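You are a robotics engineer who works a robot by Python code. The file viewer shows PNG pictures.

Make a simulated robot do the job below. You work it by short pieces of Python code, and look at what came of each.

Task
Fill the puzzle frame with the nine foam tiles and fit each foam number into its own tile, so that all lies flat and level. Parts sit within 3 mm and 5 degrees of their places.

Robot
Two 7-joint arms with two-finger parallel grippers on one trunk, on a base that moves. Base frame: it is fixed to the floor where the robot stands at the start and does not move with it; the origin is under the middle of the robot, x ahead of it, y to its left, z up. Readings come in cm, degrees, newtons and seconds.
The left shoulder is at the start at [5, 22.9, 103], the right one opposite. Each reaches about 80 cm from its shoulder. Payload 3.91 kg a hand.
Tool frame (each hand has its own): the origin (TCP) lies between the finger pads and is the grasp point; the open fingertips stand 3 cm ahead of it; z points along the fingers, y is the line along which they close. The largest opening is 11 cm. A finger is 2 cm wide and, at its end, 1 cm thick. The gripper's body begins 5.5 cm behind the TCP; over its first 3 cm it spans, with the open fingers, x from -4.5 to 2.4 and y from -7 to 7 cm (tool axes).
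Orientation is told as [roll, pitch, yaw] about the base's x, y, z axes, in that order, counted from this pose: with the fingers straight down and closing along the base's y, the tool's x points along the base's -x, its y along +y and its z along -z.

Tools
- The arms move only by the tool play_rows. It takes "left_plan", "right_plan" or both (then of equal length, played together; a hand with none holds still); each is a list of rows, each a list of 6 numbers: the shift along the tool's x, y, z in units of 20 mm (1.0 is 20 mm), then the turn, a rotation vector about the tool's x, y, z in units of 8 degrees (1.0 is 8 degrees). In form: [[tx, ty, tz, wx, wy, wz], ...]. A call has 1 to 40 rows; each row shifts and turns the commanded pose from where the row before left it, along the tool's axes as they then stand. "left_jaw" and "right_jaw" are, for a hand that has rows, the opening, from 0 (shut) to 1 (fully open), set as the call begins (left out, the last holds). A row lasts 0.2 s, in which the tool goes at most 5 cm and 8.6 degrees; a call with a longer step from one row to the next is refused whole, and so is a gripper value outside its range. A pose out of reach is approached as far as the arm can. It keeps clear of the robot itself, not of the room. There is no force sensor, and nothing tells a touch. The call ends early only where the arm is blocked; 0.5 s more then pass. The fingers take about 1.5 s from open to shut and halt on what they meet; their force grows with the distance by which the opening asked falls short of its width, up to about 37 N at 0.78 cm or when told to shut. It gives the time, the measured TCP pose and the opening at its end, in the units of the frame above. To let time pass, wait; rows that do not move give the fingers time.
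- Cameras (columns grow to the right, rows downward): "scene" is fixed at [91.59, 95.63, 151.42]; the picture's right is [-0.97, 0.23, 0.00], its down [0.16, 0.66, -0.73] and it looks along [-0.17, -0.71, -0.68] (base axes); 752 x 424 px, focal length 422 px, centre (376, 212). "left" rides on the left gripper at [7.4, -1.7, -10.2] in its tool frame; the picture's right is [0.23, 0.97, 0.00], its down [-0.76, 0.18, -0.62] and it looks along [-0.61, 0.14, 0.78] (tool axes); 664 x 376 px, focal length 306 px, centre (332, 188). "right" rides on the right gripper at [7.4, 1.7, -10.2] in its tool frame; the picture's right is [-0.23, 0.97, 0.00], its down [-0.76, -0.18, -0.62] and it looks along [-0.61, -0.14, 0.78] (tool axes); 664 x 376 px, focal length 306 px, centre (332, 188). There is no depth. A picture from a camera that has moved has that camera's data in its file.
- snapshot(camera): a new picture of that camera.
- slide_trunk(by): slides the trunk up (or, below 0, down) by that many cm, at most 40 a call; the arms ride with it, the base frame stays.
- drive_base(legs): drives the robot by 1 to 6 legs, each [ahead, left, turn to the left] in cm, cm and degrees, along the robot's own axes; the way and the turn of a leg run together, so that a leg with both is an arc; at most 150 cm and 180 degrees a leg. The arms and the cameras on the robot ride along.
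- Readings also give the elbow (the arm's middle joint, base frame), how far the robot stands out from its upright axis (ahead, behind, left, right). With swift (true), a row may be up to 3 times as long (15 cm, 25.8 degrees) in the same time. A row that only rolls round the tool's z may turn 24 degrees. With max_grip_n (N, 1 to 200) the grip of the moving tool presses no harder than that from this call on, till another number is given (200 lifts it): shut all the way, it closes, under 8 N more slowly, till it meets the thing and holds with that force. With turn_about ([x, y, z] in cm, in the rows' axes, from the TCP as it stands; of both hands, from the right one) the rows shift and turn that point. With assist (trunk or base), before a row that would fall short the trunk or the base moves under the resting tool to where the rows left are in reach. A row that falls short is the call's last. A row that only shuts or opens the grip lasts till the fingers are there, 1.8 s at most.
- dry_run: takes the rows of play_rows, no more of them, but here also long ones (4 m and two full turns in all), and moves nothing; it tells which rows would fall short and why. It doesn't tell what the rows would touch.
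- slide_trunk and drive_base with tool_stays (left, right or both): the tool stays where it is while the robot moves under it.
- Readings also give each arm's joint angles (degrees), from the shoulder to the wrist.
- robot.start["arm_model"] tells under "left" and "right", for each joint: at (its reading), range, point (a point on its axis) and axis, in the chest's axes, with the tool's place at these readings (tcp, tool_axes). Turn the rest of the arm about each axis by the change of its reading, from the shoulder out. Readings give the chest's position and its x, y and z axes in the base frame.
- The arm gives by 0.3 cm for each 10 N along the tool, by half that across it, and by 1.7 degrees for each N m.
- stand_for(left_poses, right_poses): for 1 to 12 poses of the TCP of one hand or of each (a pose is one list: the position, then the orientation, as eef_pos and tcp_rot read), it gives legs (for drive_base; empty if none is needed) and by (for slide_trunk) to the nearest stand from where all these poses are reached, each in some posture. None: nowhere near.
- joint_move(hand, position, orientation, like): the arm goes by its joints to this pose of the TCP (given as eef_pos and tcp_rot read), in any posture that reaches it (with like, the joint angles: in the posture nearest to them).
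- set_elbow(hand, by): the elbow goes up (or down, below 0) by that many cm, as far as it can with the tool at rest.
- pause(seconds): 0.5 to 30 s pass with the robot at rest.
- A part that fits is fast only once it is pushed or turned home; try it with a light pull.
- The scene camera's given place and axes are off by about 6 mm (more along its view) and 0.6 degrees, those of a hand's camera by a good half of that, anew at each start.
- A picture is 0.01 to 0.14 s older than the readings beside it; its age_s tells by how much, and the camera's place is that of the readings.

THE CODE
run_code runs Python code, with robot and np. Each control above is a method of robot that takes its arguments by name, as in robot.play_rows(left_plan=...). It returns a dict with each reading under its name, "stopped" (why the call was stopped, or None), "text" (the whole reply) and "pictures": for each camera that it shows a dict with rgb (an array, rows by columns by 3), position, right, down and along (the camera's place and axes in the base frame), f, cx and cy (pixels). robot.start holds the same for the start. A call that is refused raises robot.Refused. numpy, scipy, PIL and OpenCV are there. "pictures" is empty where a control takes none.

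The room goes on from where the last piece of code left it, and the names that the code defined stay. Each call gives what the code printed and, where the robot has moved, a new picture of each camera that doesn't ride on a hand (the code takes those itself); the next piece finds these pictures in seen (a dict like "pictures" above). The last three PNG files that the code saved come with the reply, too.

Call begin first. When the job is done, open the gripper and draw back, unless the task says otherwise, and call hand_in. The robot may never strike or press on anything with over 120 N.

Request:
begin()

```text
The code runs in /workdir/runs/start0.
time_s: 0.0
left_eef_pos: [46.21, 23.76, 103.18]
left_tcp_rot: [0.0, 0.1, 0.0]
left_width: 11.01
left_joint angles: [103.4, 44.7, -73.7, 91.6, 101.3, -115.2, 50.8]
left_elbow: [27.93, 43.58, 108.99]
right_eef_pos: [33.01, -12.61, 105.87]
right_tcp_rot: [0.0, -0.1, 0.0]
right_width: 10.98
right_joint angles: [106.3, 35.0, -64.3, 113.1, -61.5, 115.2, -92.2]
right_elbow: [30.05, -39.4, 111.07]
trunk travel left (down, up): [-25.0, 25.3]
robot x, y, heading: [0.14, -0.24, -0.3]
stands out: [51.0, 29.5, 50.3, 46.0]
chest position: [0.05, 0.07, 103.03]
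chest axes: [[1.0, 0.0, 0.0], [0.0, 1.0, 0.0], [0.0, 0.0, 1.0]]
at 0 s; pictures: scene
```

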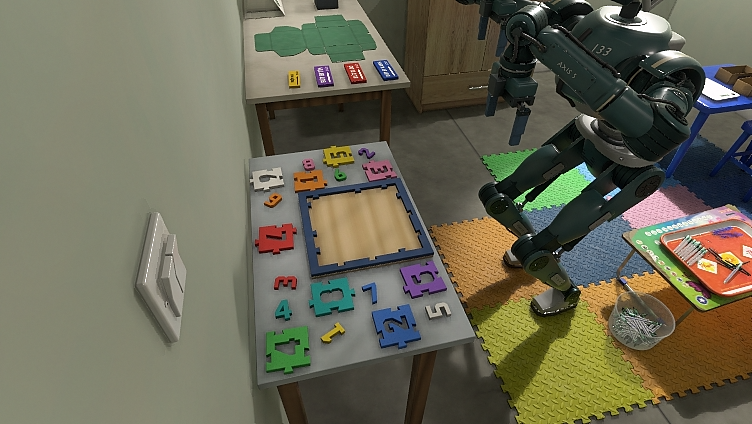

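```python
import pprint, cv2
from PIL import Image
s=robot.start
for k,v in s.items():
    if k not in('pictures',): pprint.pprint((k,v))
P={}
for c in ['scene','left','right']:
    r=robot.snapshot(camera=c)
    P[c]=r['pictures'][c]
    print({k:v for k,v in P[c].items() if k!='rgb'})
Image.fromarray(P['left']['rgb']).save('l.png');Image.fromarray(P['right']['rgb']).save('r.png')
Image.fromarray(P['scene']['rgb'][130:400,230:490]).resize((1040,1080),Image.BICUBIC).save('s.png')
```

```text
('stopped', None)
('text',
 'time_s: 0.0\n'
 'left_eef_pos: [46.21, 23.76, 103.18]\n'
 'left_tcp_rot: [0.0, 0.1, 0.0]\n'
 'left_width: 11.01\n'
 'left_joint angles: [103.4, 44.7, -73.7, 91.6, 101.3, -115.2, 50.8]\n'
 'left_elbow: [27.93, 43.58, 108.99]\n'
 'right_eef_pos: [33.01, -12.61, 105.87]\n'
 'right_tcp_rot: [0.0, -0.1, 0.0]\n'
 'right_width: 10.98\n'
 'right_joint angles: [106.3, 35.0, -64.3, 113.1, -61.5, 115.2, -92.2]\n'
 'right_elbow: [30.05, -39.4, 111.07]\n'
 'trunk travel left (down, up): [-25.0, 25.3]\n'
 'robot x, y, heading: [0.14, -0.24, -0.3]\n'
 'stands out: [51.0, 29.5, 50.3, 46.0]\n'
 'chest position: [0.05, 0.07, 103.03]\n'
 'chest axes: [[1.0, 0.0, 0.0], [0.0, 1.0, 0.0], [0.0, 0.0, 1.0]]')
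('time_s', 0.0)
('left_eef_pos', [46.21, 23.76, 103.18])
('left_tcp_rot', [0.0, 0.1, 0.0])
('left_width', 11.01)
('left_joint angles', [103.4, 44.7, -73.7, 91.6, 101.3, -115.2, 50.8])
('left_elbow', [27.93, 43.58, 108.99])
('right_eef_pos', [33.01, -12.61, 105.87])
('right_tcp_rot', [0.0, -0.1, 0.0])
('right_width', 10.98)
('right_joint angles', [106.3, 35.0, -64.3, 113.1, -61.5, 115.2, -92.2])
('right_elbow', [30.05, -39.4, 111.07])
('trunk travel left (down, up)', [-25.0, 25.3])
('robot x, y, heading', [0.14, -0.24, -0.3])
('stands out', [51.0, 29.5, 50.3, 46.0])
('chest position', [0.05, 0.07, 103.03])
('chest axes', [[1.0, 0.0, 0.0], [0.0, 1.0, 0.0], [0.0, 0.0, 1.0]])
('arm_model',
 {'left': {'at': [103.39, 44.74, -73.66, 91.63, 101.26, -115.17, 50.81],
           'axis': [[0.0, -1.0, 0.0],
                    [-0.2316, 0.0, 0.9728],
                    [-0.691, -0.7039, -0.1645],
                    [0.4149, -0.1998, -0.8876],
                    [-0.572, 0.7014, -0.4253],
                    [-0.7749, -0.632, 0.0],
                    [0.0, 0.0, 1.0]],
           'point': [[5.0, 16.46, 0.0],
                     [5.0, 22.9, 0.0],
                     [11.43, 29.45, 1.53],
                     [27.6, 43.36, 5.96],
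                     [34.51, 37.99, 10.4],
                     [46.18, 23.69, 19.07],
                     [46.18, 23.69, 13.57]],
           'range': [[-66.0, 170.0],
                     [-23.0, 147.0],
                     [-147.0, 147.0],
                     [2.0, 144.0],
                     [-164.0, 164.0],
                     [-115.0, 115.0],
                     [-172.0, 172.0]],
           'slides': [False, False, False, False, False, False, False],
           'tcp': [46.18, 23.69, 0.07],
           'tool_axes': [[-1.0, -0.0001, 0.0],
                         [-0.0001, 1.0, 0.0],
                         [0.0, 0.0, -1.0]]},
  'right': {'at': [106.27, 34.99, -64.33, 113.15, -61.51, 115.16, -92.21],
            'axis': [[0.0, -1.0, 0.0],
                     [0.2802, 0.0, -0.9599],
                     [0.7865, -0.5734, 0.2296],
                     [-0.491, -0.3549, 0.7956],
                     [0.0354, 0.9044, 0.4253],
                     [-0.9992, 0.039, 0.0002],
                     [-0.0002, 0.0001, -1.0]],
            'point': [[5.0, -16.46, 0.0],
                      [5.0, -22.9, 0.0],
                      [12.31, -28.23, 2.13],
                      [30.13, -39.2, 8.24],
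                      [32.21, -30.99, 13.18],
                      [32.93, -12.54, 21.86],
                      [32.93, -12.54, 16.36]],
            'range': [[-66.0, 170.0],
                      [-23.0, 147.0],
                      [-147.0, 147.0],
                      [2.0, 144.0],
                      [-164.0, 164.0],
                      [-115.0, 115.0],
                      [-172.0, 172.0]],
            'slides': [False, False, False, False, False, False, False],
            'tcp': [32.93, -12.54, 2.86],
            'tool_axes': [[-1.0, 0.0004, 0.0002],
                          [0.0004, 1.0, 0.0001],
                          [-0.0002, 0.0001, -1.0]]}})
{'position': array([ 91.59,  95.63, 151.42]), 'right': array([-0.9724,  0.2333,  0.    ]), 'down': array([ 0.159 ,  0.6629, -0.7316]), 'along': array([-0.1707, -0.7115, -0.6817]), 'f': 421.8, 'cx': 376.0, 'cy': 212.0, 'age_s': 0.042}
{'position': array([ 38.88,  21.95, 113.17]), 'right': array([-0.2277,  0.9737, -0.0016]), 'down': array([0.7614, 0.179 , 0.623 ]), 'along': array([ 0.607 ,  0.1407, -0.7822]), 'f': 306.5, 'cx': 332.0, 'cy': 188.0, 'age_s': 0.048}
{'position': array([ 25.56, -10.82, 116.01]), 'right': array([ 0.2294,  0.9734, -0.0015]), 'down': array([ 0.7616, -0.1785,  0.623 ]), 'along': array([ 0.6062, -0.1441, -0.7822]), 'f': 306.5, 'cx': 332.0, 'cy': 188.0, 'age_s': 0.048}
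at 0 s; pictures: l.png, r.png, s.png
```

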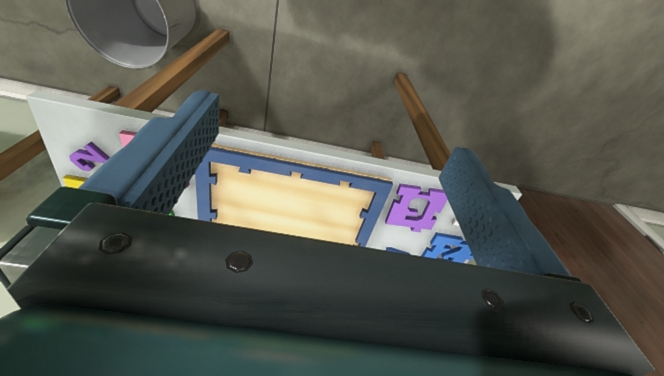

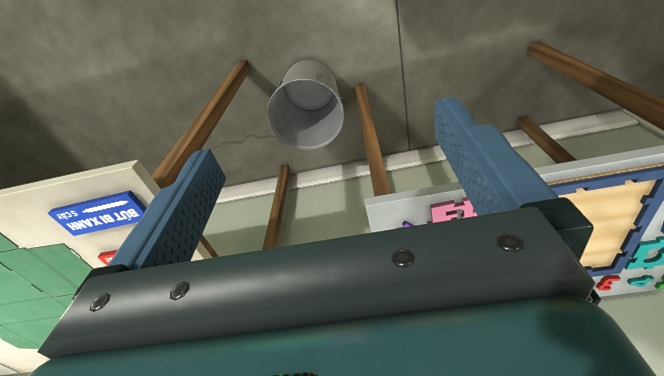

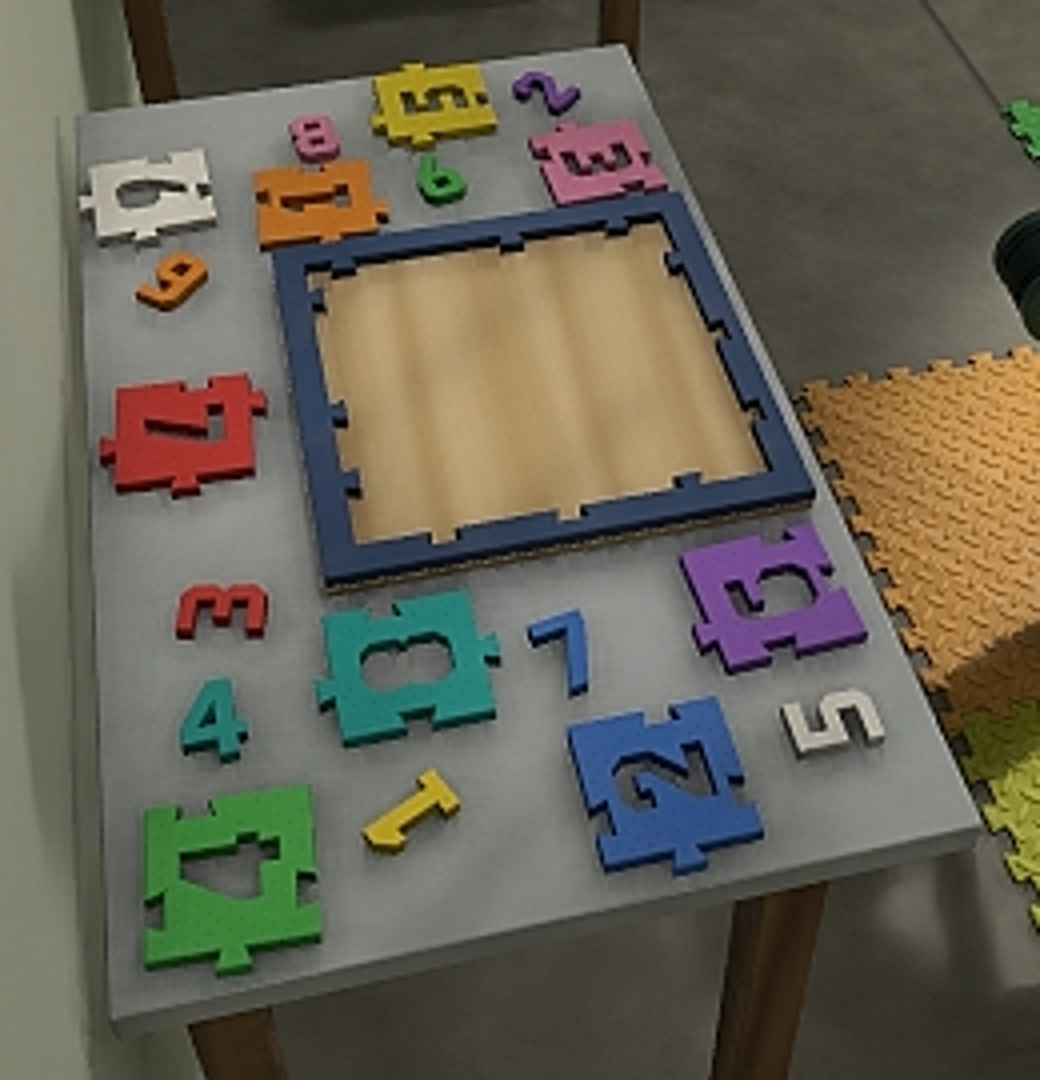

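```python
import time
from scipy.spatial.transform import Rotation as Rot
def ray(p,u,v):
    d=p['along']+p['right']*(u-p['cx'])/p['f']+p['down']*(v-p['cy'])/p['f']
    return d/np.linalg.norm(d)
def tri(obs):
    A=np.zeros((3,3));b=np.zeros(3)
    for p,u,v in obs:
        d=ray(p,u,v);M=np.eye(3)-np.outer(d,d);A+=M;b+=M@p['position']
    X=np.linalg.solve(A,b)
    return X,[np.linalg.norm(np.cross(X-p['position'],ray(p,u,v))) for p,u,v in obs]
def onz(p,u,v,z):
    d=ray(p,u,v);return p['position']+d*(z-p['position'][2])/d[2]
S=lambda a,b:(P['scene'],230+a/4,130+b/4)
print(tri([S(815,493),(P['left'],392,180)]))
print(tri([S(978,827),(P['left'],518,186)]))
print(tri([S(627,45),(P['left'],27,93),(P['right'],365,198)]))
```

```text
(array([63.18952006, 36.08704631, 77.98977043]), [np.float64(0.4622169916972779), np.float64(0.46221699169728836)])
(array([61.51680444, 56.80613088, 75.33144642]), [np.float64(0.4238906985199076), np.float64(0.4238906985198987)])
(array([ 61.63084942, -13.21621445,  75.53079291]), [np.float64(1.1632368130750266), np.float64(0.9548464529127104), np.float64(0.9388478329296386)])
at 0 s; pictures: none, as the robot has not moved
```

```python
def proj(p,X):
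    D=np.asarray(X,float)-p['position']
    a=D@p['along']
    return np.stack([p['cx']+p['f']*(D@p['right'])/a,p['cy']+p['f']*(D@p['down'])/a],-1),a
def ortho(p,z,x0,x1,y0,y1,s=15,interp=cv2.INTER_CUBIC):
    # image: up=+x, left=+y
    H=int(round((x1-x0)*s));W=int(round((y1-y0)*s))
    xx=x1-(np.arange(H)+.5)/s; yy=y1-(np.arange(W)+.5)/s
    X=np.stack(np.broadcast_arrays(xx[:,None],yy[None,:],z),-1)
    uv,a=proj(p,X); uv[a<=0]=-100
    return cv2.remap(p['rgb'],uv[...,0].astype(np.float32),uv[...,1].astype(np.float32),interp)
def grid(im,x0,x1,y0,y1,s,step=5,lines=False):
    im=im.copy()
    for x in np.arange(np.ceil(x0/step)*step,x1+1e-6,step):
        r=int((x1-x)*s); cv2.line(im,(0,r),(im.shape[1] if lines else 10,r),(255,255,255),1); cv2.putText(im,'%g'%x,(12,r+4),0,0.45,(255,255,0),1)
    for y in np.arange(np.ceil(y0/step)*step,y1+1e-6,step):
        c=int((y1-y)*s); cv2.line(im,(c,0),(c,im.shape[0] if lines else 10),(255,255,255),1); cv2.putText(im,'%g'%y,(c-8,24),0,0.45,(255,255,0),1)
    return im
def save(im,n): Image.fromarray(np.ascontiguousarray(im)).save(n)
save(grid(ortho(P['scene'],76.5,55,115,-20,62,16),55,115,-20,62,16),'o.png')
```

```text
at 0 s; pictures: o.png
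```

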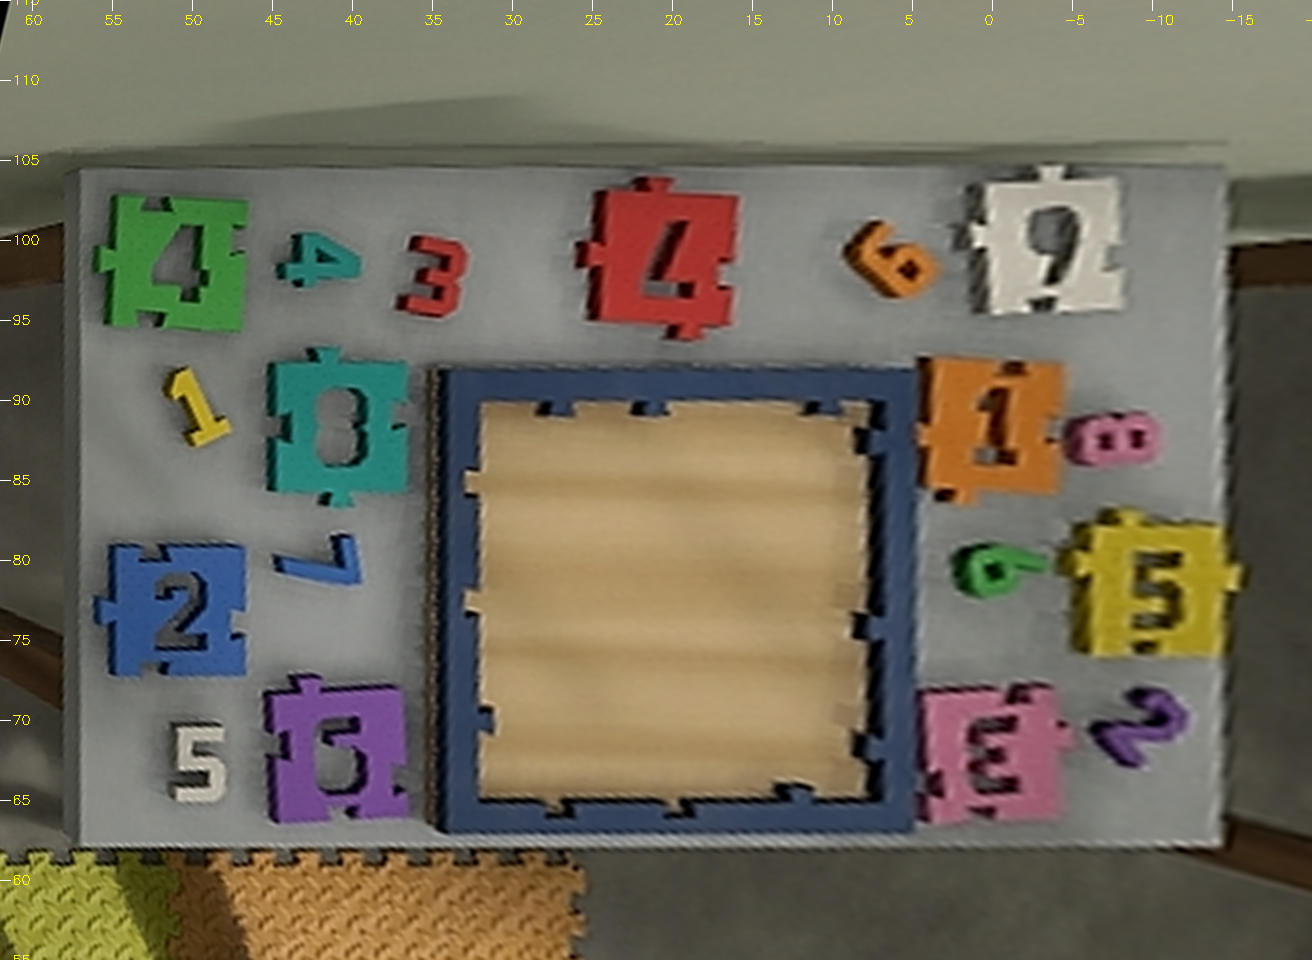

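```python
p=P['scene']
def ony(p,u,v,y):
    d=ray(p,u,v);return p['position']+d*(y-p['position'][1])/d[1]
for n,u,v,y in [('Rknee',480,192,-12),('Lknee',513,250,12),('Ltoe',531,300,12),('Rtoe',503,258,-12),('waist',575,122,0),('chest',557,85,0),('hip',570,150,0)]:
    print(n,ony(p,u,v,y).round(1))
print('toe',onz(p,531,302,1),onz(p,503,258,1))
print('bucket',onz(p,640,340,0))
for z in (45,55,65): print('tray',z,onz(p,624,236,z).round(1),onz(p,700,310,z).round(1),onz(p,730,205,z).round(1))
print('table legs',onz(p,385,150,40))
save(cv2.resize(p['rgb'][0:424,400:752],None,fx=2.8,fy=2.8,interpolation=cv2.INTER_CUBIC),'s.png')
r=robot.stand_for(left_poses=[[98.5,51,79,0,0,0],[99,20,79,0,0,0],[68,50,79,0,0,0],[69,11,79,0,0,0]],right_poses=[[99.5,-3,79,0,0,0],[68,-9,79,0,0,0],[69,28,79,0,0,0]])
print(r)
```

```text
Rknee [ 26.  -12.   49.8]
Lknee [23.  12.  42.9]
Ltoe [ 6.7 12.   8.3]
Rtoe [  7.2 -12.    7.4]
waist [ 6.2  0.  83.8]
chest [16.6  0.  97. ]
hip [ 4.2  0.  73.2]
toe [2.87792324 8.67377428 1.        ] [  3.46168098 -16.75986677   1.        ]
bucket [-30.90222534  34.58772003   0.        ]
tray 45 [-16.3  16.7  45. ] [-18.5  48.4  45. ] [-65.7  11.9  45. ]
tray 55 [-6.2 24.1 55. ] [-8.1 52.8 55. ] [-50.9  19.8  55. ]
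tray 65 [ 4.  31.5 65. ] [ 2.2 57.2 65. ] [-36.1  27.6  65. ]
table legs [ 49.90288924 -60.38385395  40.        ]
{'stopped': None, 'text': 'legs: [[45.0, 15.0, 0.0]]\nby: 10.0', 'legs': [[45.0, 15.0, 0.0]], 'by': 10.0, 'pictures': {}}
at 0 s; pictures: scene, s.png
```

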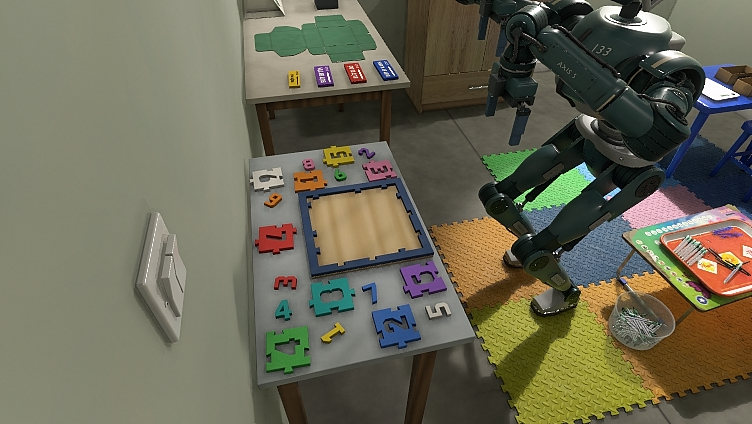

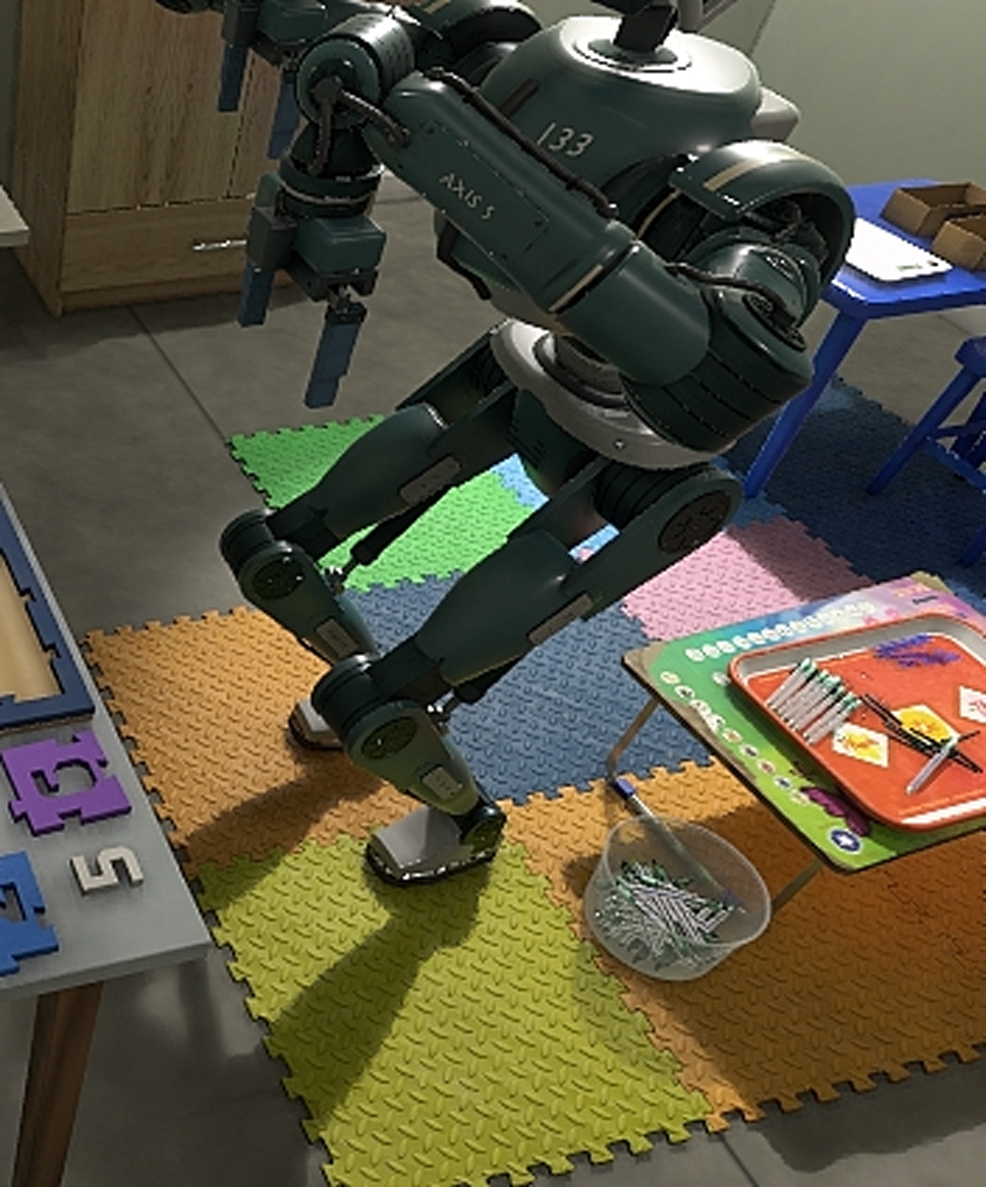

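```python
def onx(p,u,v,x):
    d=ray(p,u,v);return p['position']+d*(x-p['position'][0])/d[0]
print('switch',onx(p,155,212,105.5),onx(p,178,340,105.5))
R0=np.diag([-1.,1,-1])
def RofE(e): return Rot.from_euler('xyz',e,degrees=True).as_matrix()@R0
def EofR(R): return Rot.from_matrix(R@R0).as_euler('xyz',degrees=True)
last={}
def upd(r):
    for k,v in r.items():
        if k not in('text','pictures'): last[k]=v
    if r.get('stopped'): print('STOPPED',r['stopped'])
    return r
r=upd(robot.drive_base(legs=[[15,0,0],[25,21,0]]));print(r['text'])
r=upd(robot.slide_trunk(by=7));print(r['text'])
```

```text
switch [105.5         61.39795564 123.43035538] [105.5         69.81614065 113.78462409]
time_s: 3.6
left_eef_pos: [85.6, 44.0, 103.03]
left_tcp_rot: [0.0, 0.1, -0.2]
left_width: 11.01
left_joint angles: [103.4, 44.7, -73.7, 91.6, 101.3, -115.2, 50.8]
left_elbow: [66.79, 63.88, 109.07]
right_eef_pos: [72.19, 7.85, 105.98]
right_tcp_rot: [0.0, 0.0, -0.2]
right_width: 10.98
right_joint angles: [106.3, 35.0, -64.3, 113.1, -61.5, 115.2, -92.2]
right_elbow: [69.16, -18.78, 111.45]
trunk travel left (down, up): [-25.0, 25.3]
robot x, y, heading: [39.47, 20.32, -0.4]
stands out: [51.0, 29.5, 50.3, 46.0]
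chest position: [39.31, 20.36, 103.04]
chest axes: [[1.0, -0.0031, -0.0001], [0.0031, 1.0, -0.0001], [0.0001, 0.0001, 1.0]]
time_s: 5.0
left_eef_pos: [85.58, 44.08, 109.89]
left_tcp_rot: [0.0, 0.1, -0.1]
left_width: 11.01
left_joint angles: [103.4, 44.8, -73.8, 91.6, 101.3, -115.1, 50.8]
left_elbow: [66.95, 63.65, 116.16]
right_eef_pos: [72.31, 7.85, 112.92]
right_tcp_rot: [0.0, 0.0, -0.2]
right_width: 10.98
right_joint angles: [106.4, 35.1, -64.5, 113.1, -61.5, 115.1, -92.3]
right_elbow: [69.21, -19.2, 118.36]
trunk travel left (down, up): [-32.0, 18.3]
robot x, y, heading: [39.5, 20.34, -0.4]
stands out: [51.0, 29.5, 50.3, 46.1]
chest position: [39.35, 20.56, 109.95]
chest axes: [[1.0, -0.0032, -0.0002], [0.0032, 1.0, 0.0], [0.0002, 0.0, 1.0]]
at 5 s; pictures: scene
```

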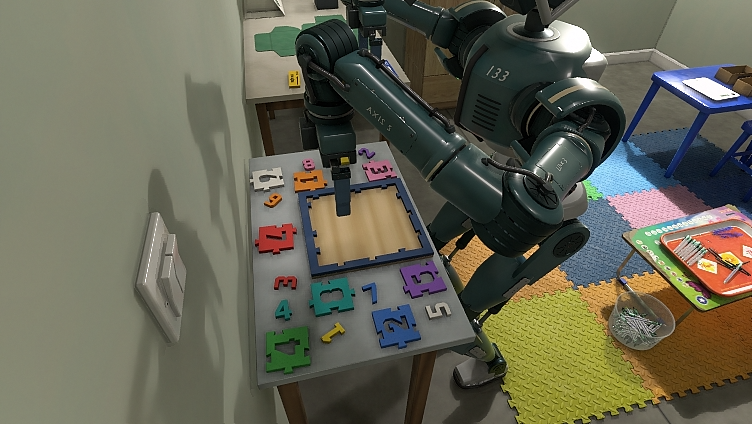

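```python
def meas(h): return np.array(last[h+'_eef_pos'],float),RofE(last[h+'_tcp_rot'])
CMD={h:meas(h) for h in('left','right')}
def mkrows(p0,Ra,p1,Rb,step=3.0,rstep=7.5,rv=None):
    if rv is None: rv=Rot.from_matrix(Ra.T@Rb).as_rotvec()
    n=int(max(1,np.ceil(np.linalg.norm(p1-p0)/step),np.ceil(np.degrees(np.linalg.norm(rv))/rstep)))
    rows=[];R=Ra.copy();dR=Rot.from_rotvec(rv/n).as_matrix()
    for i in range(n):
        rows.append(list(R.T@(p1-p0)/n/2)+list(np.degrees(rv/n)/8)); R=R@dR
    return [[float(x) for x in r] for r in rows]
def play(h,rows,jaw=None,**kw):
    a={h+'_plan':rows}
    if jaw is not None: a[h+'_jaw']=float(jaw)
    return upd(robot.play_rows(**a,**kw))
def move(h,pos,eul=None,jaw=None,step=3.0,settle=1,verbose=True,rv=None,**kw):
    p0,Ra=CMD[h]; p1=np.array(pos,float)
    Rb=Ra if eul is None else (eul if np.shape(eul)==(3,3) else RofE(eul))
    rows=mkrows(p0,Ra,p1,Rb,step,rv=rv)+[[0.]*6]*settle
    for i in range(0,len(rows),40):
        r=play(h,rows[i:i+40],jaw,**kw)
        if r.get('stopped'): break
    CMD[h]=(p1,Rb)
    pm,Rm=meas(h); e=pm-p1; er=np.degrees(Rot.from_matrix(Rm@Rb.T).as_rotvec())
    if r.get('stopped') or np.linalg.norm(e)>0.6:
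        print('!! off target',e.round(2),er.round(1),r['text'][:300]); 
        if r.get('stopped'):
            CMD[h]=meas(h); raise RuntimeError('stopped')
    if verbose: print(h,'at',pm,last[h+'_tcp_rot'],'err',e.round(2),er.round(1),'w',last[h+'_width'],'t',last['time_s'])
    return r
SH=[]
def shot(h,tag=''):
    r=robot.snapshot(camera=h); upd(r); p=dict(r['pictures'][h]); p['h']=h;p['tag']=tag
    if h!='scene':
        p['meas']=meas(h);p['cmd']=(CMD[h][0].copy(),CMD[h][1].copy());p['w']=last[h+'_width']
    p['i']=len(SH);SH.append(p); return p
r=move('left',[80,42,95],[0,0,0]);print(r['text']); print(r['pictures'].keys())
r=move('right',[80,2,95],[0,0,0])
a=shot('left');b=shot('right')
print({k:v for k,v in a.items() if k!='rgb'})
up=lambda im,k=2:cv2.resize(im,None,fx=k,fy=k,interpolation=cv2.INTER_CUBIC)
save(up(a['rgb']),'l.png');save(up(b['rgb']),'r.png')
```

```text
left at [79.96 41.9  95.14] [0.0, 0.1, -0.1] err [-0.04 -0.1   0.14] [ 0.   0.1 -0.1] w 11.01 t 6.7
time_s: 6.7
left_eef_pos: [79.96, 41.9, 95.14]
left_tcp_rot: [0.0, 0.1, -0.1]
left_width: 11.01
left_joint angles: [97.9, 54.5, -91.7, 115.9, 96.2, -92.3, 61.6]
left_elbow: [64.5, 67.36, 113.01]
right_eef_pos: [72.26, 7.88, 112.92]
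right_tcp_rot: [0.0, 0.0, -0.2]
right_width: 10.98
right_joint angles: [106.2, 35.1, -64.5, 113.4, -61.6, 114.9, -92.2]
right_elbow: [68.94, -18.51, 118.2]
left joints allow a turn about the tool's z of: [230.0, -110.0]
trunk travel left (down, up): [-32.0, 18.3]
robot x, y, heading: [39.5, 20.34, -0.4]
stands out: [45.1, 29.5, 53.0, 46.1]
chest position: [39.35, 20.48, 110.07]
chest axes: [[1.0, -0.0032, 0.0], [0.0032, 1.0, 0.0001], [0.0, -0.0001, 1.0]]
dict_keys([])
right at [79.96  2.31 94.89] [0.0, 0.0, -0.2] err [-0.04  0.31 -0.11] [ 0.   0.  -0.2] w 10.98 t 8.7
{'position': array([ 72.47,  40.26, 105.28]), 'right': array([-0.2257,  0.9742, -0.    ]), 'down': array([0.7613, 0.1764, 0.6239]), 'along': array([ 0.6078,  0.1408, -0.7815]), 'f': 306.5, 'cx': 332.0, 'cy': 188.0, 'age_s': 0.034, 'h': 'left', 'tag': '', 'meas': (array([79.97, 41.91, 95.17]), array([[-9.99992385e-01,  3.49065142e-03, -1.74531773e-03],
       [ 3.49064610e-03,  9.99993908e-01,  6.09233293e-06],
       [ 1.74532837e-03,  0.00000000e+00, -9.99998477e-01]])), 'cmd': (array([80., 42., 95.]), array([[-1.,  0.,  0.],
       [ 0.,  1.,  0.],
       [ 0.,  0., -1.]])), 'w': 11.01, 'i': 0}
at 9 s; pictures: scene, l.png, r.png
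```

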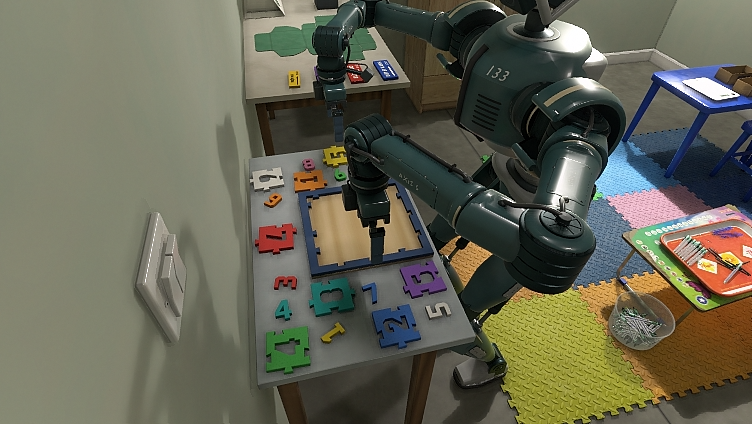

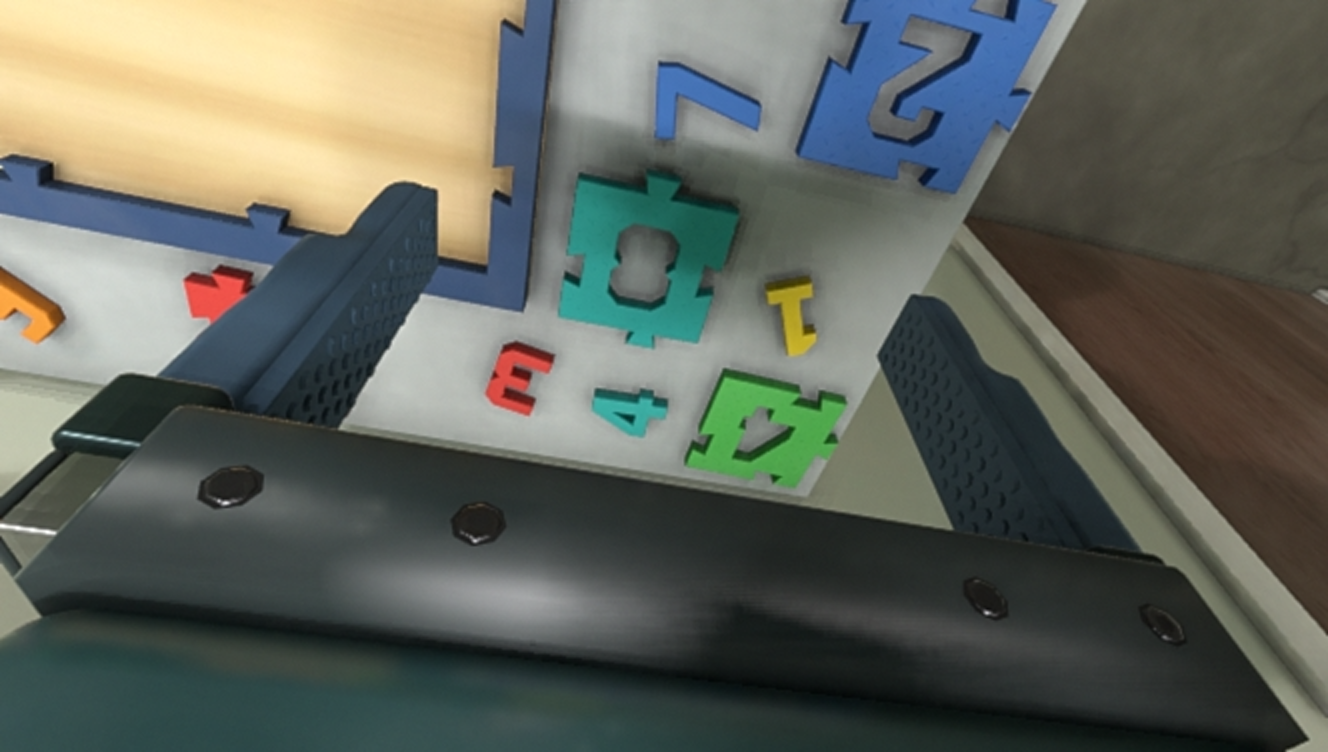

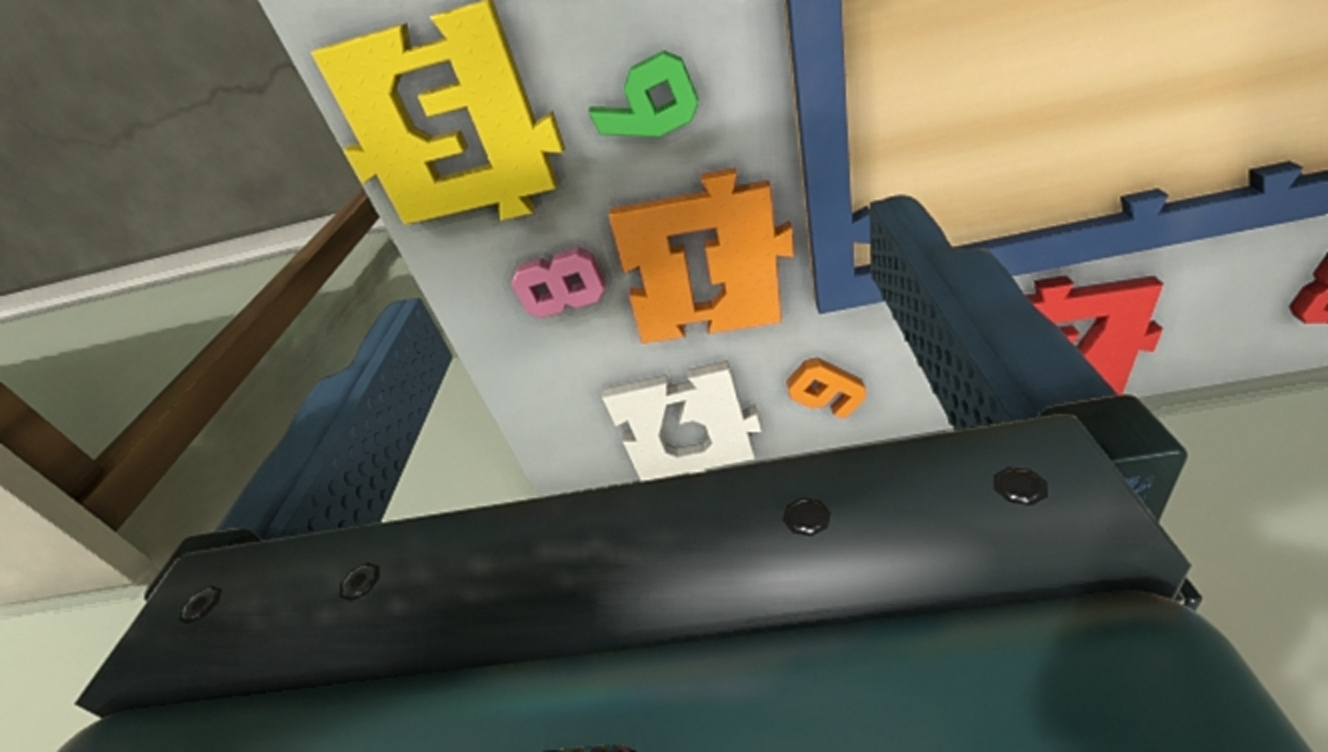

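```python
move('right',[72,-18,96],[0,0,0])
def look(h,pos,eul,tag='sv',**kw):
    move(h,pos,eul,settle=2,**kw); return shot(h,tag)
n0=len(SH)
for pos,e in [([70,51,88],[0,22,0]),([78,51,87],[0,18,0]),([86,51,87],[0,8,0]),([93,50,86],[0,0,0]),([93,40,86],[0,0,0]),([85,41,86],[0,10,0]),([77,41,87],[0,18,0]),([69,41,87],[0,22,0]),
              ([70,29,88],[0,22,0]),([78,28,88],[0,18,0]),([86,28,87],[0,10,0]),([93,22,87],[0,0,0]),([85,16,88],[0,10,0]),([77,18,90],[0,20,0]),([70,18,89],[0,22,0])]:
    look('left',pos,e)
def sheet(ps,cols=3,k=1):
    ims=[p['rgb'] if isinstance(p,dict) else p for p in ps]
    while len(ims)%cols: ims.append(np.zeros_like(ims[0]))
    im=np.vstack([np.hstack(ims[i:i+cols]) for i in range(0,len(ims),cols)])
    return im if k==1 else cv2.resize(im,None,fx=k,fy=k,interpolation=cv2.INTER_AREA if k<1 else cv2.INTER_CUBIC)
save(sheet(SH[n0:]),'l.png')
```

```text
right at [ 72.04 -18.18  95.74] [0.0, 0.0, -0.2] err [ 0.04 -0.18 -0.26] [ 0.   0.  -0.2] w 10.98 t 11.0
left at [70.18 50.81 87.96] [0.0, 21.8, -0.2] err [ 0.18 -0.19 -0.04] [-0.  -0.2 -0.2] w 11.01 t 12.6
left at [78.   50.89 87.2 ] [0.1, 18.2, -0.1] err [ 0.   -0.11  0.2 ] [ 0.1  0.2 -0.1] w 11.01 t 13.9
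left at [85.95 50.98 87.06] [0.0, 8.2, 0.0] err [-0.05 -0.02  0.06] [0.  0.2 0. ] w 11.01 t 15.1
left at [93.03 50.02 86.35] [-0.1, -0.1, -0.1] err [0.03 0.02 0.35] [-0.1 -0.1 -0.1] w 11.01 t 16.2
left at [92.97 39.82 86.29] [0.0, -0.1, 0.0] err [-0.03 -0.18  0.29] [ 0.  -0.1  0. ] w 11.01 t 17.4
left at [85.17 40.86 86.21] [-0.1, 9.9, 0.0] err [ 0.17 -0.14  0.21] [-0.1 -0.1  0. ] w 11.01 t 18.9
left at [76.99 40.95 87.15] [-0.1, 17.8, 0.0] err [-0.01 -0.05  0.15] [-0.1 -0.2  0. ] w 11.01 t 19.9
left at [68.89 41.21 87.27] [-0.1, 21.7, -0.1] err [-0.11  0.21  0.27] [-0.1 -0.3 -0.1] w 11.01 t 21.0
left at [69.96 28.84 88.24] [-0.1, 21.8, -0.1] err [-0.04 -0.16  0.24] [-0.1 -0.2 -0.1] w 11.01 t 22.6
left at [78.12 27.95 88.18] [0.2, 18.1, 0.1] err [ 0.12 -0.05  0.18] [0.2 0.1 0. ] w 11.01 t 23.6
left at [86.1  28.05 87.4 ] [0.1, 10.0, 0.0] err [0.1  0.05 0.4 ] [ 0.1 -0.  -0. ] w 11.01 t 24.9
left at [93.08 21.86 87.19] [0.1, 0.0, 0.0] err [ 0.08 -0.14  0.19] [0.1 0.  0. ] w 11.01 t 26.2
left at [85.21 16.   88.22] [0.2, 9.8, 0.1] err [0.21 0.   0.22] [ 0.2 -0.2  0.1] w 11.01 t 27.6
left at [77.08 17.89 90.13] [-0.2, 19.5, 0.1] err [ 0.08 -0.11  0.13] [-0.2 -0.5  0.2] w 11.01 t 28.6
left at [70.11 17.96 89.23] [-0.1, 22.1, 0.3] err [ 0.11 -0.04  0.23] [-0.1  0.1  0.3] w 11.01 t 29.7
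at 30 s; pictures: scene, l.png
```

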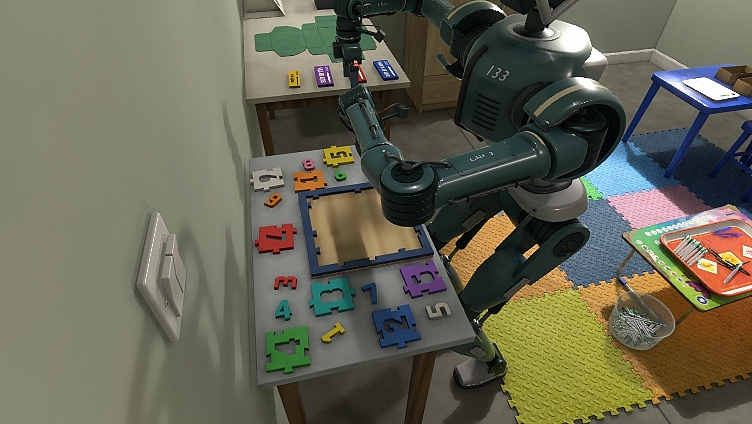

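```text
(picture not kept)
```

```python
n0=len(SH)
for pos,e in [([74,33,89],[0,10,45]),([80,38,88],[0,12,85]),([80,46,86],[0,5,40]),([84,40,85],[0,0,-45]),([86,44,88],[0,15,-90]),([71,44,88],[0,15,-90]),([72,28,90],[0,15,-90]),([85,28,90],[0,15,-90]),([83,36,88],[0,0,-135]),([76,38,88],[0,0,-180]),([78,40,94],[0,10,-90]),([84,36,96],[0,15,0]),([75,45,83],[0,0,0])]:
    look('left',pos,e)
move('left',[74,56,96],[0,0,0])
save(sheet(SH[n0:]),'l.png')
n0=len(SH)
for pos,e in [([70,-8,88],[0,22,0]),([78,-8,87],[0,18,0]),([86,-5,87],[0,8,0]),([93,-3,86],[0,0,0]),([93,6,86],[0,0,0]),([85,1,86],[0,10,0]),([77,1,87],[0,18,0]),([69,0,87],[0,22,0]),
              ([70,11,88],[0,22,0]),([78,11,88],[0,18,0]),([86,12,87],[0,10,0]),([93,19,87],[0,0,0]),([85,24,88],[0,10,0]),([77,22,90],[0,20,0]),([70,22,89],[0,22,0])]:
    look('right',pos,e)
save(sheet(SH[n0:]),'r.png')
print(last)
```

```text
left at [74.13 32.94 89.28] [-0.2, 10.0, 45.2] err [ 0.13 -0.06  0.28] [-0.1 -0.1  0.2] w 11.01 t 31.6
left at [80.02 37.9  88.22] [-0.3, 11.8, 85.0] err [ 0.02 -0.1   0.22] [ 0.2 -0.3  0.1] w 11.01 t 33.3
left at [80.05 45.91 86.06] [-0.2, 5.1, 39.8] err [ 0.05 -0.09  0.06] [-0.2 -0.1 -0.2] w 11.01 t 35.4
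left at [84.2  39.93 85.15] [0.1, -0.2, -45.1] err [ 0.2  -0.07  0.15] [-0.1 -0.2 -0.1] w 11.01 t 38.2
left at [86.19 44.08 88.32] [0.1, 14.9, -90.3] err [0.19 0.08 0.32] [-0.1 -0.1 -0.3] w 11.01 t 40.1
left at [70.86 43.78 88.2 ] [0.3, 14.8, -90.0] err [-0.14 -0.22  0.2 ] [-0.2 -0.3 -0.1] w 11.01 t 41.6
left at [72.03 27.92 90.01] [0.2, 14.9, -90.1] err [ 0.03 -0.08  0.01] [-0.1 -0.2 -0.2] w 11.01 t 43.6
left at [84.9 27.9 90.1] [0.0, 14.9, -90.2] err [-0.1 -0.1  0.1] [-0.1  0.  -0.2] w 11.01 t 45.0
left at [83.09 35.76 88.12] [0.2, 0.3, -135.1] err [ 0.09 -0.24  0.12] [ 0.1 -0.4 -0.1] w 11.01 t 46.9
left at [76.02 37.9  88.15] [0.1, 0.4, 179.9] err [ 0.02 -0.1   0.15] [-0.1 -0.4 -0.1] w 11.01 t 48.8
left at [77.89 39.91 94.  ] [0.2, 10.0, -90.1] err [-0.11 -0.09  0.  ] [-0.  -0.2 -0.1] w 11.01 t 51.9
left at [84.02 35.8  96.18] [-0.3, 14.8, 0.0] err [ 0.02 -0.2   0.18] [-0.3 -0.2  0.1] w 11.01 t 55.0
left at [75.18 44.93 83.05] [-0.3, -0.1, -0.1] err [ 0.18 -0.07  0.05] [-0.3 -0.1 -0.1] w 11.01 t 57.0
left at [74.07 55.88 96.36] [-0.3, 0.0, -0.1] err [ 0.07 -0.12  0.36] [-0.3  0.  -0.1] w 11.01 t 58.9
right at [69.83 -7.94 87.92] [0.0, 21.9, 0.0] err [-0.17  0.06 -0.08] [ 0.  -0.1  0. ] w 10.98 t 60.4
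right at [77.88 -7.89 86.74] [0.1, 18.0, 0.0] err [-0.12  0.11 -0.26] [ 0.1 -0.  -0. ] w 10.98 t 61.6
right at [85.77 -4.94 86.84] [0.0, 8.1, 0.0] err [-0.23  0.06 -0.16] [0.  0.1 0. ] w 10.98 t 63.3
right at [93.1  -2.98 85.77] [-0.2, 0.1, 0.0] err [ 0.1   0.02 -0.23] [-0.2  0.1  0. ] w 10.98 t 64.6
right at [92.99  5.83 85.79] [-0.3, 0.1, -0.1] err [-0.01 -0.17 -0.21] [-0.3  0.1 -0.1] w 10.98 t 65.8
right at [84.85  0.9  85.82] [0.1, 9.9, -0.1] err [-0.15 -0.1  -0.18] [ 0.1 -0.1 -0.1] w 10.98 t 67.2
right at [76.91  0.98 86.96] [0.0, 18.0, -0.2] err [-0.09 -0.02 -0.04] [ 0.   0.  -0.2] w 10.98 t 68.4
right at [68.78 -0.22 86.96] [0.1, 22.0, -0.1] err [-0.22 -0.22 -0.04] [ 0.1 -0.  -0.1] w 10.98 t 69.6
right at [69.92 10.89 88.01] [0.0, 22.0, -0.1] err [-0.08 -0.11  0.01] [-0.  -0.  -0.1] w 10.98 t 71.0
right at [77.98 10.95 88.12] [0.0, 18.3, -0.1] err [-0.02 -0.05  0.12] [ 0.   0.3 -0.1] w 10.98 t 72.1
right at [85.85 11.69 87.01] [0.2, 10.0, 0.0] err [-0.15 -0.31  0.01] [ 0.2  0.  -0. ] w 10.98 t 73.2
right at [92.93 18.86 86.81] [0.2, 0.1, 0.0] err [-0.07 -0.14 -0.19] [ 0.2  0.1 -0. ] w 10.98 t 74.6
right at [84.83 24.06 87.72] [0.0, 10.0, -0.1] err [-0.17  0.06 -0.28] [ 0.  -0.  -0.1] w 10.98 t 75.9
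right at [76.87 22.13 90.06] [0.0, 20.0, 0.1] err [-0.13  0.13  0.06] [-0.   0.   0.1] w 10.98 t 77.0
right at [69.84 21.92 88.74] [0.1, 21.9, 0.0] err [-0.16 -0.08 -0.26] [ 0.1 -0.1 -0. ] w 10.98 t 78.1
{'stopped': None, 'time_s': 78.1, 'left_eef_pos': [74.04, 55.78, 96.36], 'left_tcp_rot': [-0.2, 0.0, -0.1], 'left_width': 11.01, 'left_joint angles': [101.7, 82.9, -91.9, 123.0, 96.7, -97.1, 40.7], 'left_elbow': [50.52, 73.78, 111.43], 'right_eef_pos': [69.84, 21.92, 88.74], 'right_tcp_rot': [0.1, 21.9, 0.0], 'right_width': 10.98, 'right_joint angles': [78.4, 13.7, -84.7, 103.3, -78.4, 95.1, -89.6], 'right_elbow': [74.27, -7.62, 104.21], 'trunk travel left (down, up)': [-32.0, 18.3], 'robot x, y, heading': [39.5, 20.34, -0.4], 'stands out': [42.2, 29.5, 59.7, 33.4], 'chest position': [39.32, 20.61, 110.05], 'chest axes': [[1.0, -0.0032, -0.0001], [0.0032, 1.0, -0.0001], [0.0001, 0.0001, 1.0]], "left joints allow a turn about the tool's z of": [210.0, -130.0], "right joints allow a turn about the tool's z of": [310.0, -80.0], 'taken': ''}
at 78 s; pictures: scene, l.png, r.png
```

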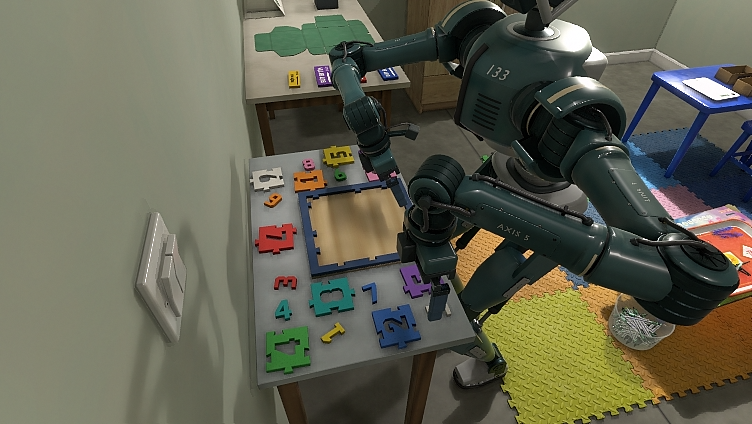

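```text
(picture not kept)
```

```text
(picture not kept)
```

```python
n0=len(SH)
for pos,e in [([74,6,89],[0,10,-45]),([80,2,88],[0,12,-85]),([78,-6,86],[0,5,-40]),([84,-1,85],[0,0,45]),([86,-2,88],[0,15,75]),([72,-2,88],[0,15,75]),([73,12,90],[0,15,70]),([85,12,90],[0,15,65]),([84,4,96],[0,15,0]),([83,6,88],[0,0,-90]),([82,4,88],[0,0,-135]),([76,2,88],[0,0,-180]),([78,0,94],[0,10,-90]),([75,-4,83],[0,0,0])]:
    look('right',pos,e)
move('right',[74,-16,96],[0,0,0])
save(sheet(SH[n0:],k=0.7),'r.png')
import pickle; pickle.dump(SH,open('SH.pkl','wb'))
import os; print(os.cpu_count())
import importlib
for m in ['shapely','skimage','numba','torch','matplotlib']: print(m,importlib.util.find_spec(m) is not None)
```

```text
right at [73.79  5.85 89.09] [0.2, 10.0, -45.1] err [-0.21 -0.15  0.09] [ 0.1 -0.1 -0.1] w 10.98 t 80.1
right at [79.88  1.89 87.97] [0.4, 11.8, -84.9] err [-0.12 -0.11 -0.03] [-0.2 -0.4  0. ] w 10.98 t 81.8
right at [77.81 -6.11 85.83] [0.0, 5.3, -40.0] err [-0.19 -0.11 -0.17] [0.2 0.2 0. ] w 10.98 t 83.9
right at [83.92 -1.03 84.97] [-0.3, 0.0, 45.1] err [-0.08 -0.03 -0.03] [-0.2 -0.2  0.1] w 10.98 t 86.7
!! off target [-1.95  0.82 -2.67] [ 11.2  -6.6 -25.5] time_s: 87.6
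left_eef_pos: [74.0, 55.89, 96.25]
left_tcp_rot: [-0.2, 0.0, -0.1]
left_width: 11.01
left_joint angles: [95.0, 82.9, -85.4, 123.2, 95.9, -97.5, 40.7]
left_elbow: [50.65, 73.99, 111.07]
right_eef_pos: [84.05, -1.18, 85.33]
right_tcp_rot: [-0.6, 2.1, 49.3]
right_width: 10.98
right_joint a
right at [84.05 -1.18 85.33] [-0.6, 2.1, 49.3] err [-1.95  0.82 -2.67] [ 11.2  -6.6 -25.5] w 10.98 t 87.6
!! off target [-0.46  6.88 -3.66] [ 11.2  -6.7 -25.5] time_s: 89.1
left_eef_pos: [74.0, 55.88, 96.25]
left_tcp_rot: [-0.2, 0.0, -0.1]
left_width: 11.01
left_joint angles: [94.8, 82.9, -85.3, 123.2, 95.9, -97.4, 40.7]
left_elbow: [50.65, 73.99, 111.07]
right_eef_pos: [71.54, 4.88, 84.34]
right_tcp_rot: [-0.7, 2.1, 49.3]
right_width: 10.98
right_joint an
right at [71.54  4.88 84.34] [-0.7, 2.1, 49.3] err [-0.46  6.88 -3.66] [ 11.2  -6.7 -25.5] w 10.98 t 89.1
!! off target [ 4.98  4.54 -0.61] [ 11.2  -6.3 -25.3] time_s: 90.6
left_eef_pos: [74.02, 55.86, 96.23]
left_tcp_rot: [-0.2, 0.0, -0.1]
left_width: 11.01
left_joint angles: [94.0, 82.9, -84.5, 123.2, 95.8, -97.5, 40.7]
left_elbow: [50.65, 73.99, 111.07]
right_eef_pos: [77.98, 16.54, 89.39]
right_tcp_rot: [0.7, 2.3, 44.7]
right_width: 10.98
right_joint a
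right at [77.98 16.54 89.39] [0.7, 2.3, 44.7] err [ 4.98  4.54 -0.61] [ 11.2  -6.3 -25.3] w 10.98 t 90.6
!! off target [ 3.79 -0.86  0.32] [ 11.2  -6.6 -25.5] time_s: 92.2
left_eef_pos: [74.01, 55.89, 96.22]
left_tcp_rot: [-0.2, 0.0, -0.1]
left_width: 11.01
left_joint angles: [94.0, 82.9, -84.5, 123.2, 95.8, -97.5, 40.7]
left_elbow: [50.65, 73.99, 111.07]
right_eef_pos: [88.79, 11.14, 90.32]
right_tcp_rot: [1.6, 2.2, 39.6]
right_width: 10.98
right_joint a
right at [88.79 11.14 90.32] [1.6, 2.2, 39.6] err [ 3.79 -0.86  0.32] [ 11.2  -6.6 -25.5] w 10.98 t 92.2
!! off target [-0.45 -0.2  -1.64] [ 11.1  -6.7 -25.7] time_s: 94.4
left_eef_pos: [74.01, 55.9, 96.21]
left_tcp_rot: [-0.3, 0.0, -0.1]
left_width: 11.01
left_joint angles: [94.2, 82.9, -84.3, 123.1, 96.0, -97.8, 40.7]
left_elbow: [50.12, 73.83, 111.21]
right_eef_pos: [83.55, 3.8, 94.36]
right_tcp_rot: [12.4, 10.7, -23.0]
right_width: 10.98
right_joint a
right at [83.55  3.8  94.36] [12.4, 10.7, -23.0] err [-0.45 -0.2  -1.64] [ 11.1  -6.7 -25.7] w 10.98 t 94.4
!! off target [ 1.7   1.28 -1.13] [ 11.1  -6.8 -25.3] time_s: 97.7
left_eef_pos: [74.0, 55.88, 96.22]
left_tcp_rot: [-0.2, 0.0, -0.1]
left_width: 11.01
left_joint angles: [93.8, 82.9, -84.4, 123.2, 95.8, -97.4, 40.7]
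left_elbow: [50.37, 74.08, 110.95]
right_eef_pos: [84.7, 7.28, 86.87]
right_tcp_rot: [4.2, 12.2, -115.0]
right_width: 10.98
right_joint a
right at [84.7   7.28 86.87] [4.2, 12.2, -115.0] err [ 1.7   1.28 -1.13] [ 11.1  -6.8 -25.3] w 10.98 t 97.7
!! off target [ 0.95  1.85 -1.73] [ 11.   -6.8 -25.4] time_s: 100.0
left_eef_pos: [74.01, 55.9, 96.24]
left_tcp_rot: [-0.2, -0.1, -0.1]
left_width: 11.01
left_joint angles: [93.9, 83.0, -84.5, 123.2, 95.7, -97.4, 40.7]
left_elbow: [50.43, 74.08, 111.64]
right_eef_pos: [82.95, 5.85, 86.27]
right_tcp_rot: [-5.7, 11.5, -161.1]
right_width: 10.98
right_joi
right at [82.95  5.85 86.27] [-5.7, 11.5, -161.1] err [ 0.95  1.85 -1.73] [ 11.   -6.8 -25.4] w 10.98 t 100.0
!! off target [ 0.86  4.68 -2.51] [ 11.1  -6.7 -25.5] time_s: 102.0
left_eef_pos: [74.01, 55.89, 96.22]
left_tcp_rot: [-0.2, 0.0, -0.1]
left_width: 11.01
left_joint angles: [94.5, 82.9, -84.7, 123.1, 96.0, -97.7, 40.7]
left_elbow: [50.48, 74.21, 111.11]
right_eef_pos: [76.86, 6.68, 85.49]
right_tcp_rot: [-12.2, 4.0, 154.0]
right_width: 10.98
right_join
right at [76.86  6.68 85.49] [-12.2, 4.0, 154.0] err [ 0.86  4.68 -2.51] [ 11.1  -6.7 -25.5] w 10.98 t 102.0
!! off target [-1.08  3.09 -2.93] [ 11.2  -6.5 -25.5] time_s: 105.2
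left_eef_pos: [74.0, 55.89, 96.22]
left_tcp_rot: [-0.2, 0.0, -0.1]
left_width: 11.01
left_joint angles: [94.6, 82.9, -84.6, 123.1, 96.1, -97.8, 40.7]
left_elbow: [50.38, 74.07, 111.0]
right_eef_pos: [76.92, 3.09, 91.07]
right_tcp_rot: [4.1, 22.2, -114.5]
right_width: 10.98
right_joint 
right at [76.92  3.09 91.07] [4.1, 22.2, -114.5] err [-1.08  3.09 -2.93] [ 11.2  -6.5 -25.5] w 10.98 t 105.2
!! off target [-1.3   7.18 -2.02] [  9.2  -5.  -26.7] time_s: 108.3
left_eef_pos: [73.88, 56.03, 96.24]
left_tcp_rot: [-0.4, -0.2, 0.0]
left_width: 11.01
left_joint angles: [94.8, 83.0, -85.5, 123.2, 95.8, -97.3, 40.7]
left_elbow: [50.56, 73.95, 111.08]
right_eef_pos: [73.7, 3.18, 80.98]
right_tcp_rot: [10.0, -2.7, -27.0]
right_width: 10.76
right_joint
right at [73.7   3.18 80.98] [10.0, -2.7, -27.0] err [-1.3   7.18 -2.02] [  9.2  -5.  -26.7] w 10.76 t 108.3
!! off target [-5.94  9.06 -8.7 ] [ 11.1  -6.8 -25.7] time_s: 109.8
left_eef_pos: [74.13, 55.84, 96.34]
left_tcp_rot: [-0.3, 0.0, -0.1]
left_width: 11.01
left_joint angles: [95.1, 82.9, -85.3, 123.1, 96.1, -97.6, 40.7]
left_elbow: [50.37, 73.86, 111.04]
right_eef_pos: [68.06, -6.94, 87.3]
right_tcp_rot: [12.3, -4.1, -26.3]
right_width: 11.0
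right_joint
right at [68.06 -6.94 87.3 ] [12.3, -4.1, -26.3] err [-5.94  9.06 -8.7 ] [ 11.1  -6.8 -25.7] w 11.0 t 109.8
2
shapely False
skimage False
numba False
torch False
matplotlib False
at 110 s; pictures: scene, r.png
```

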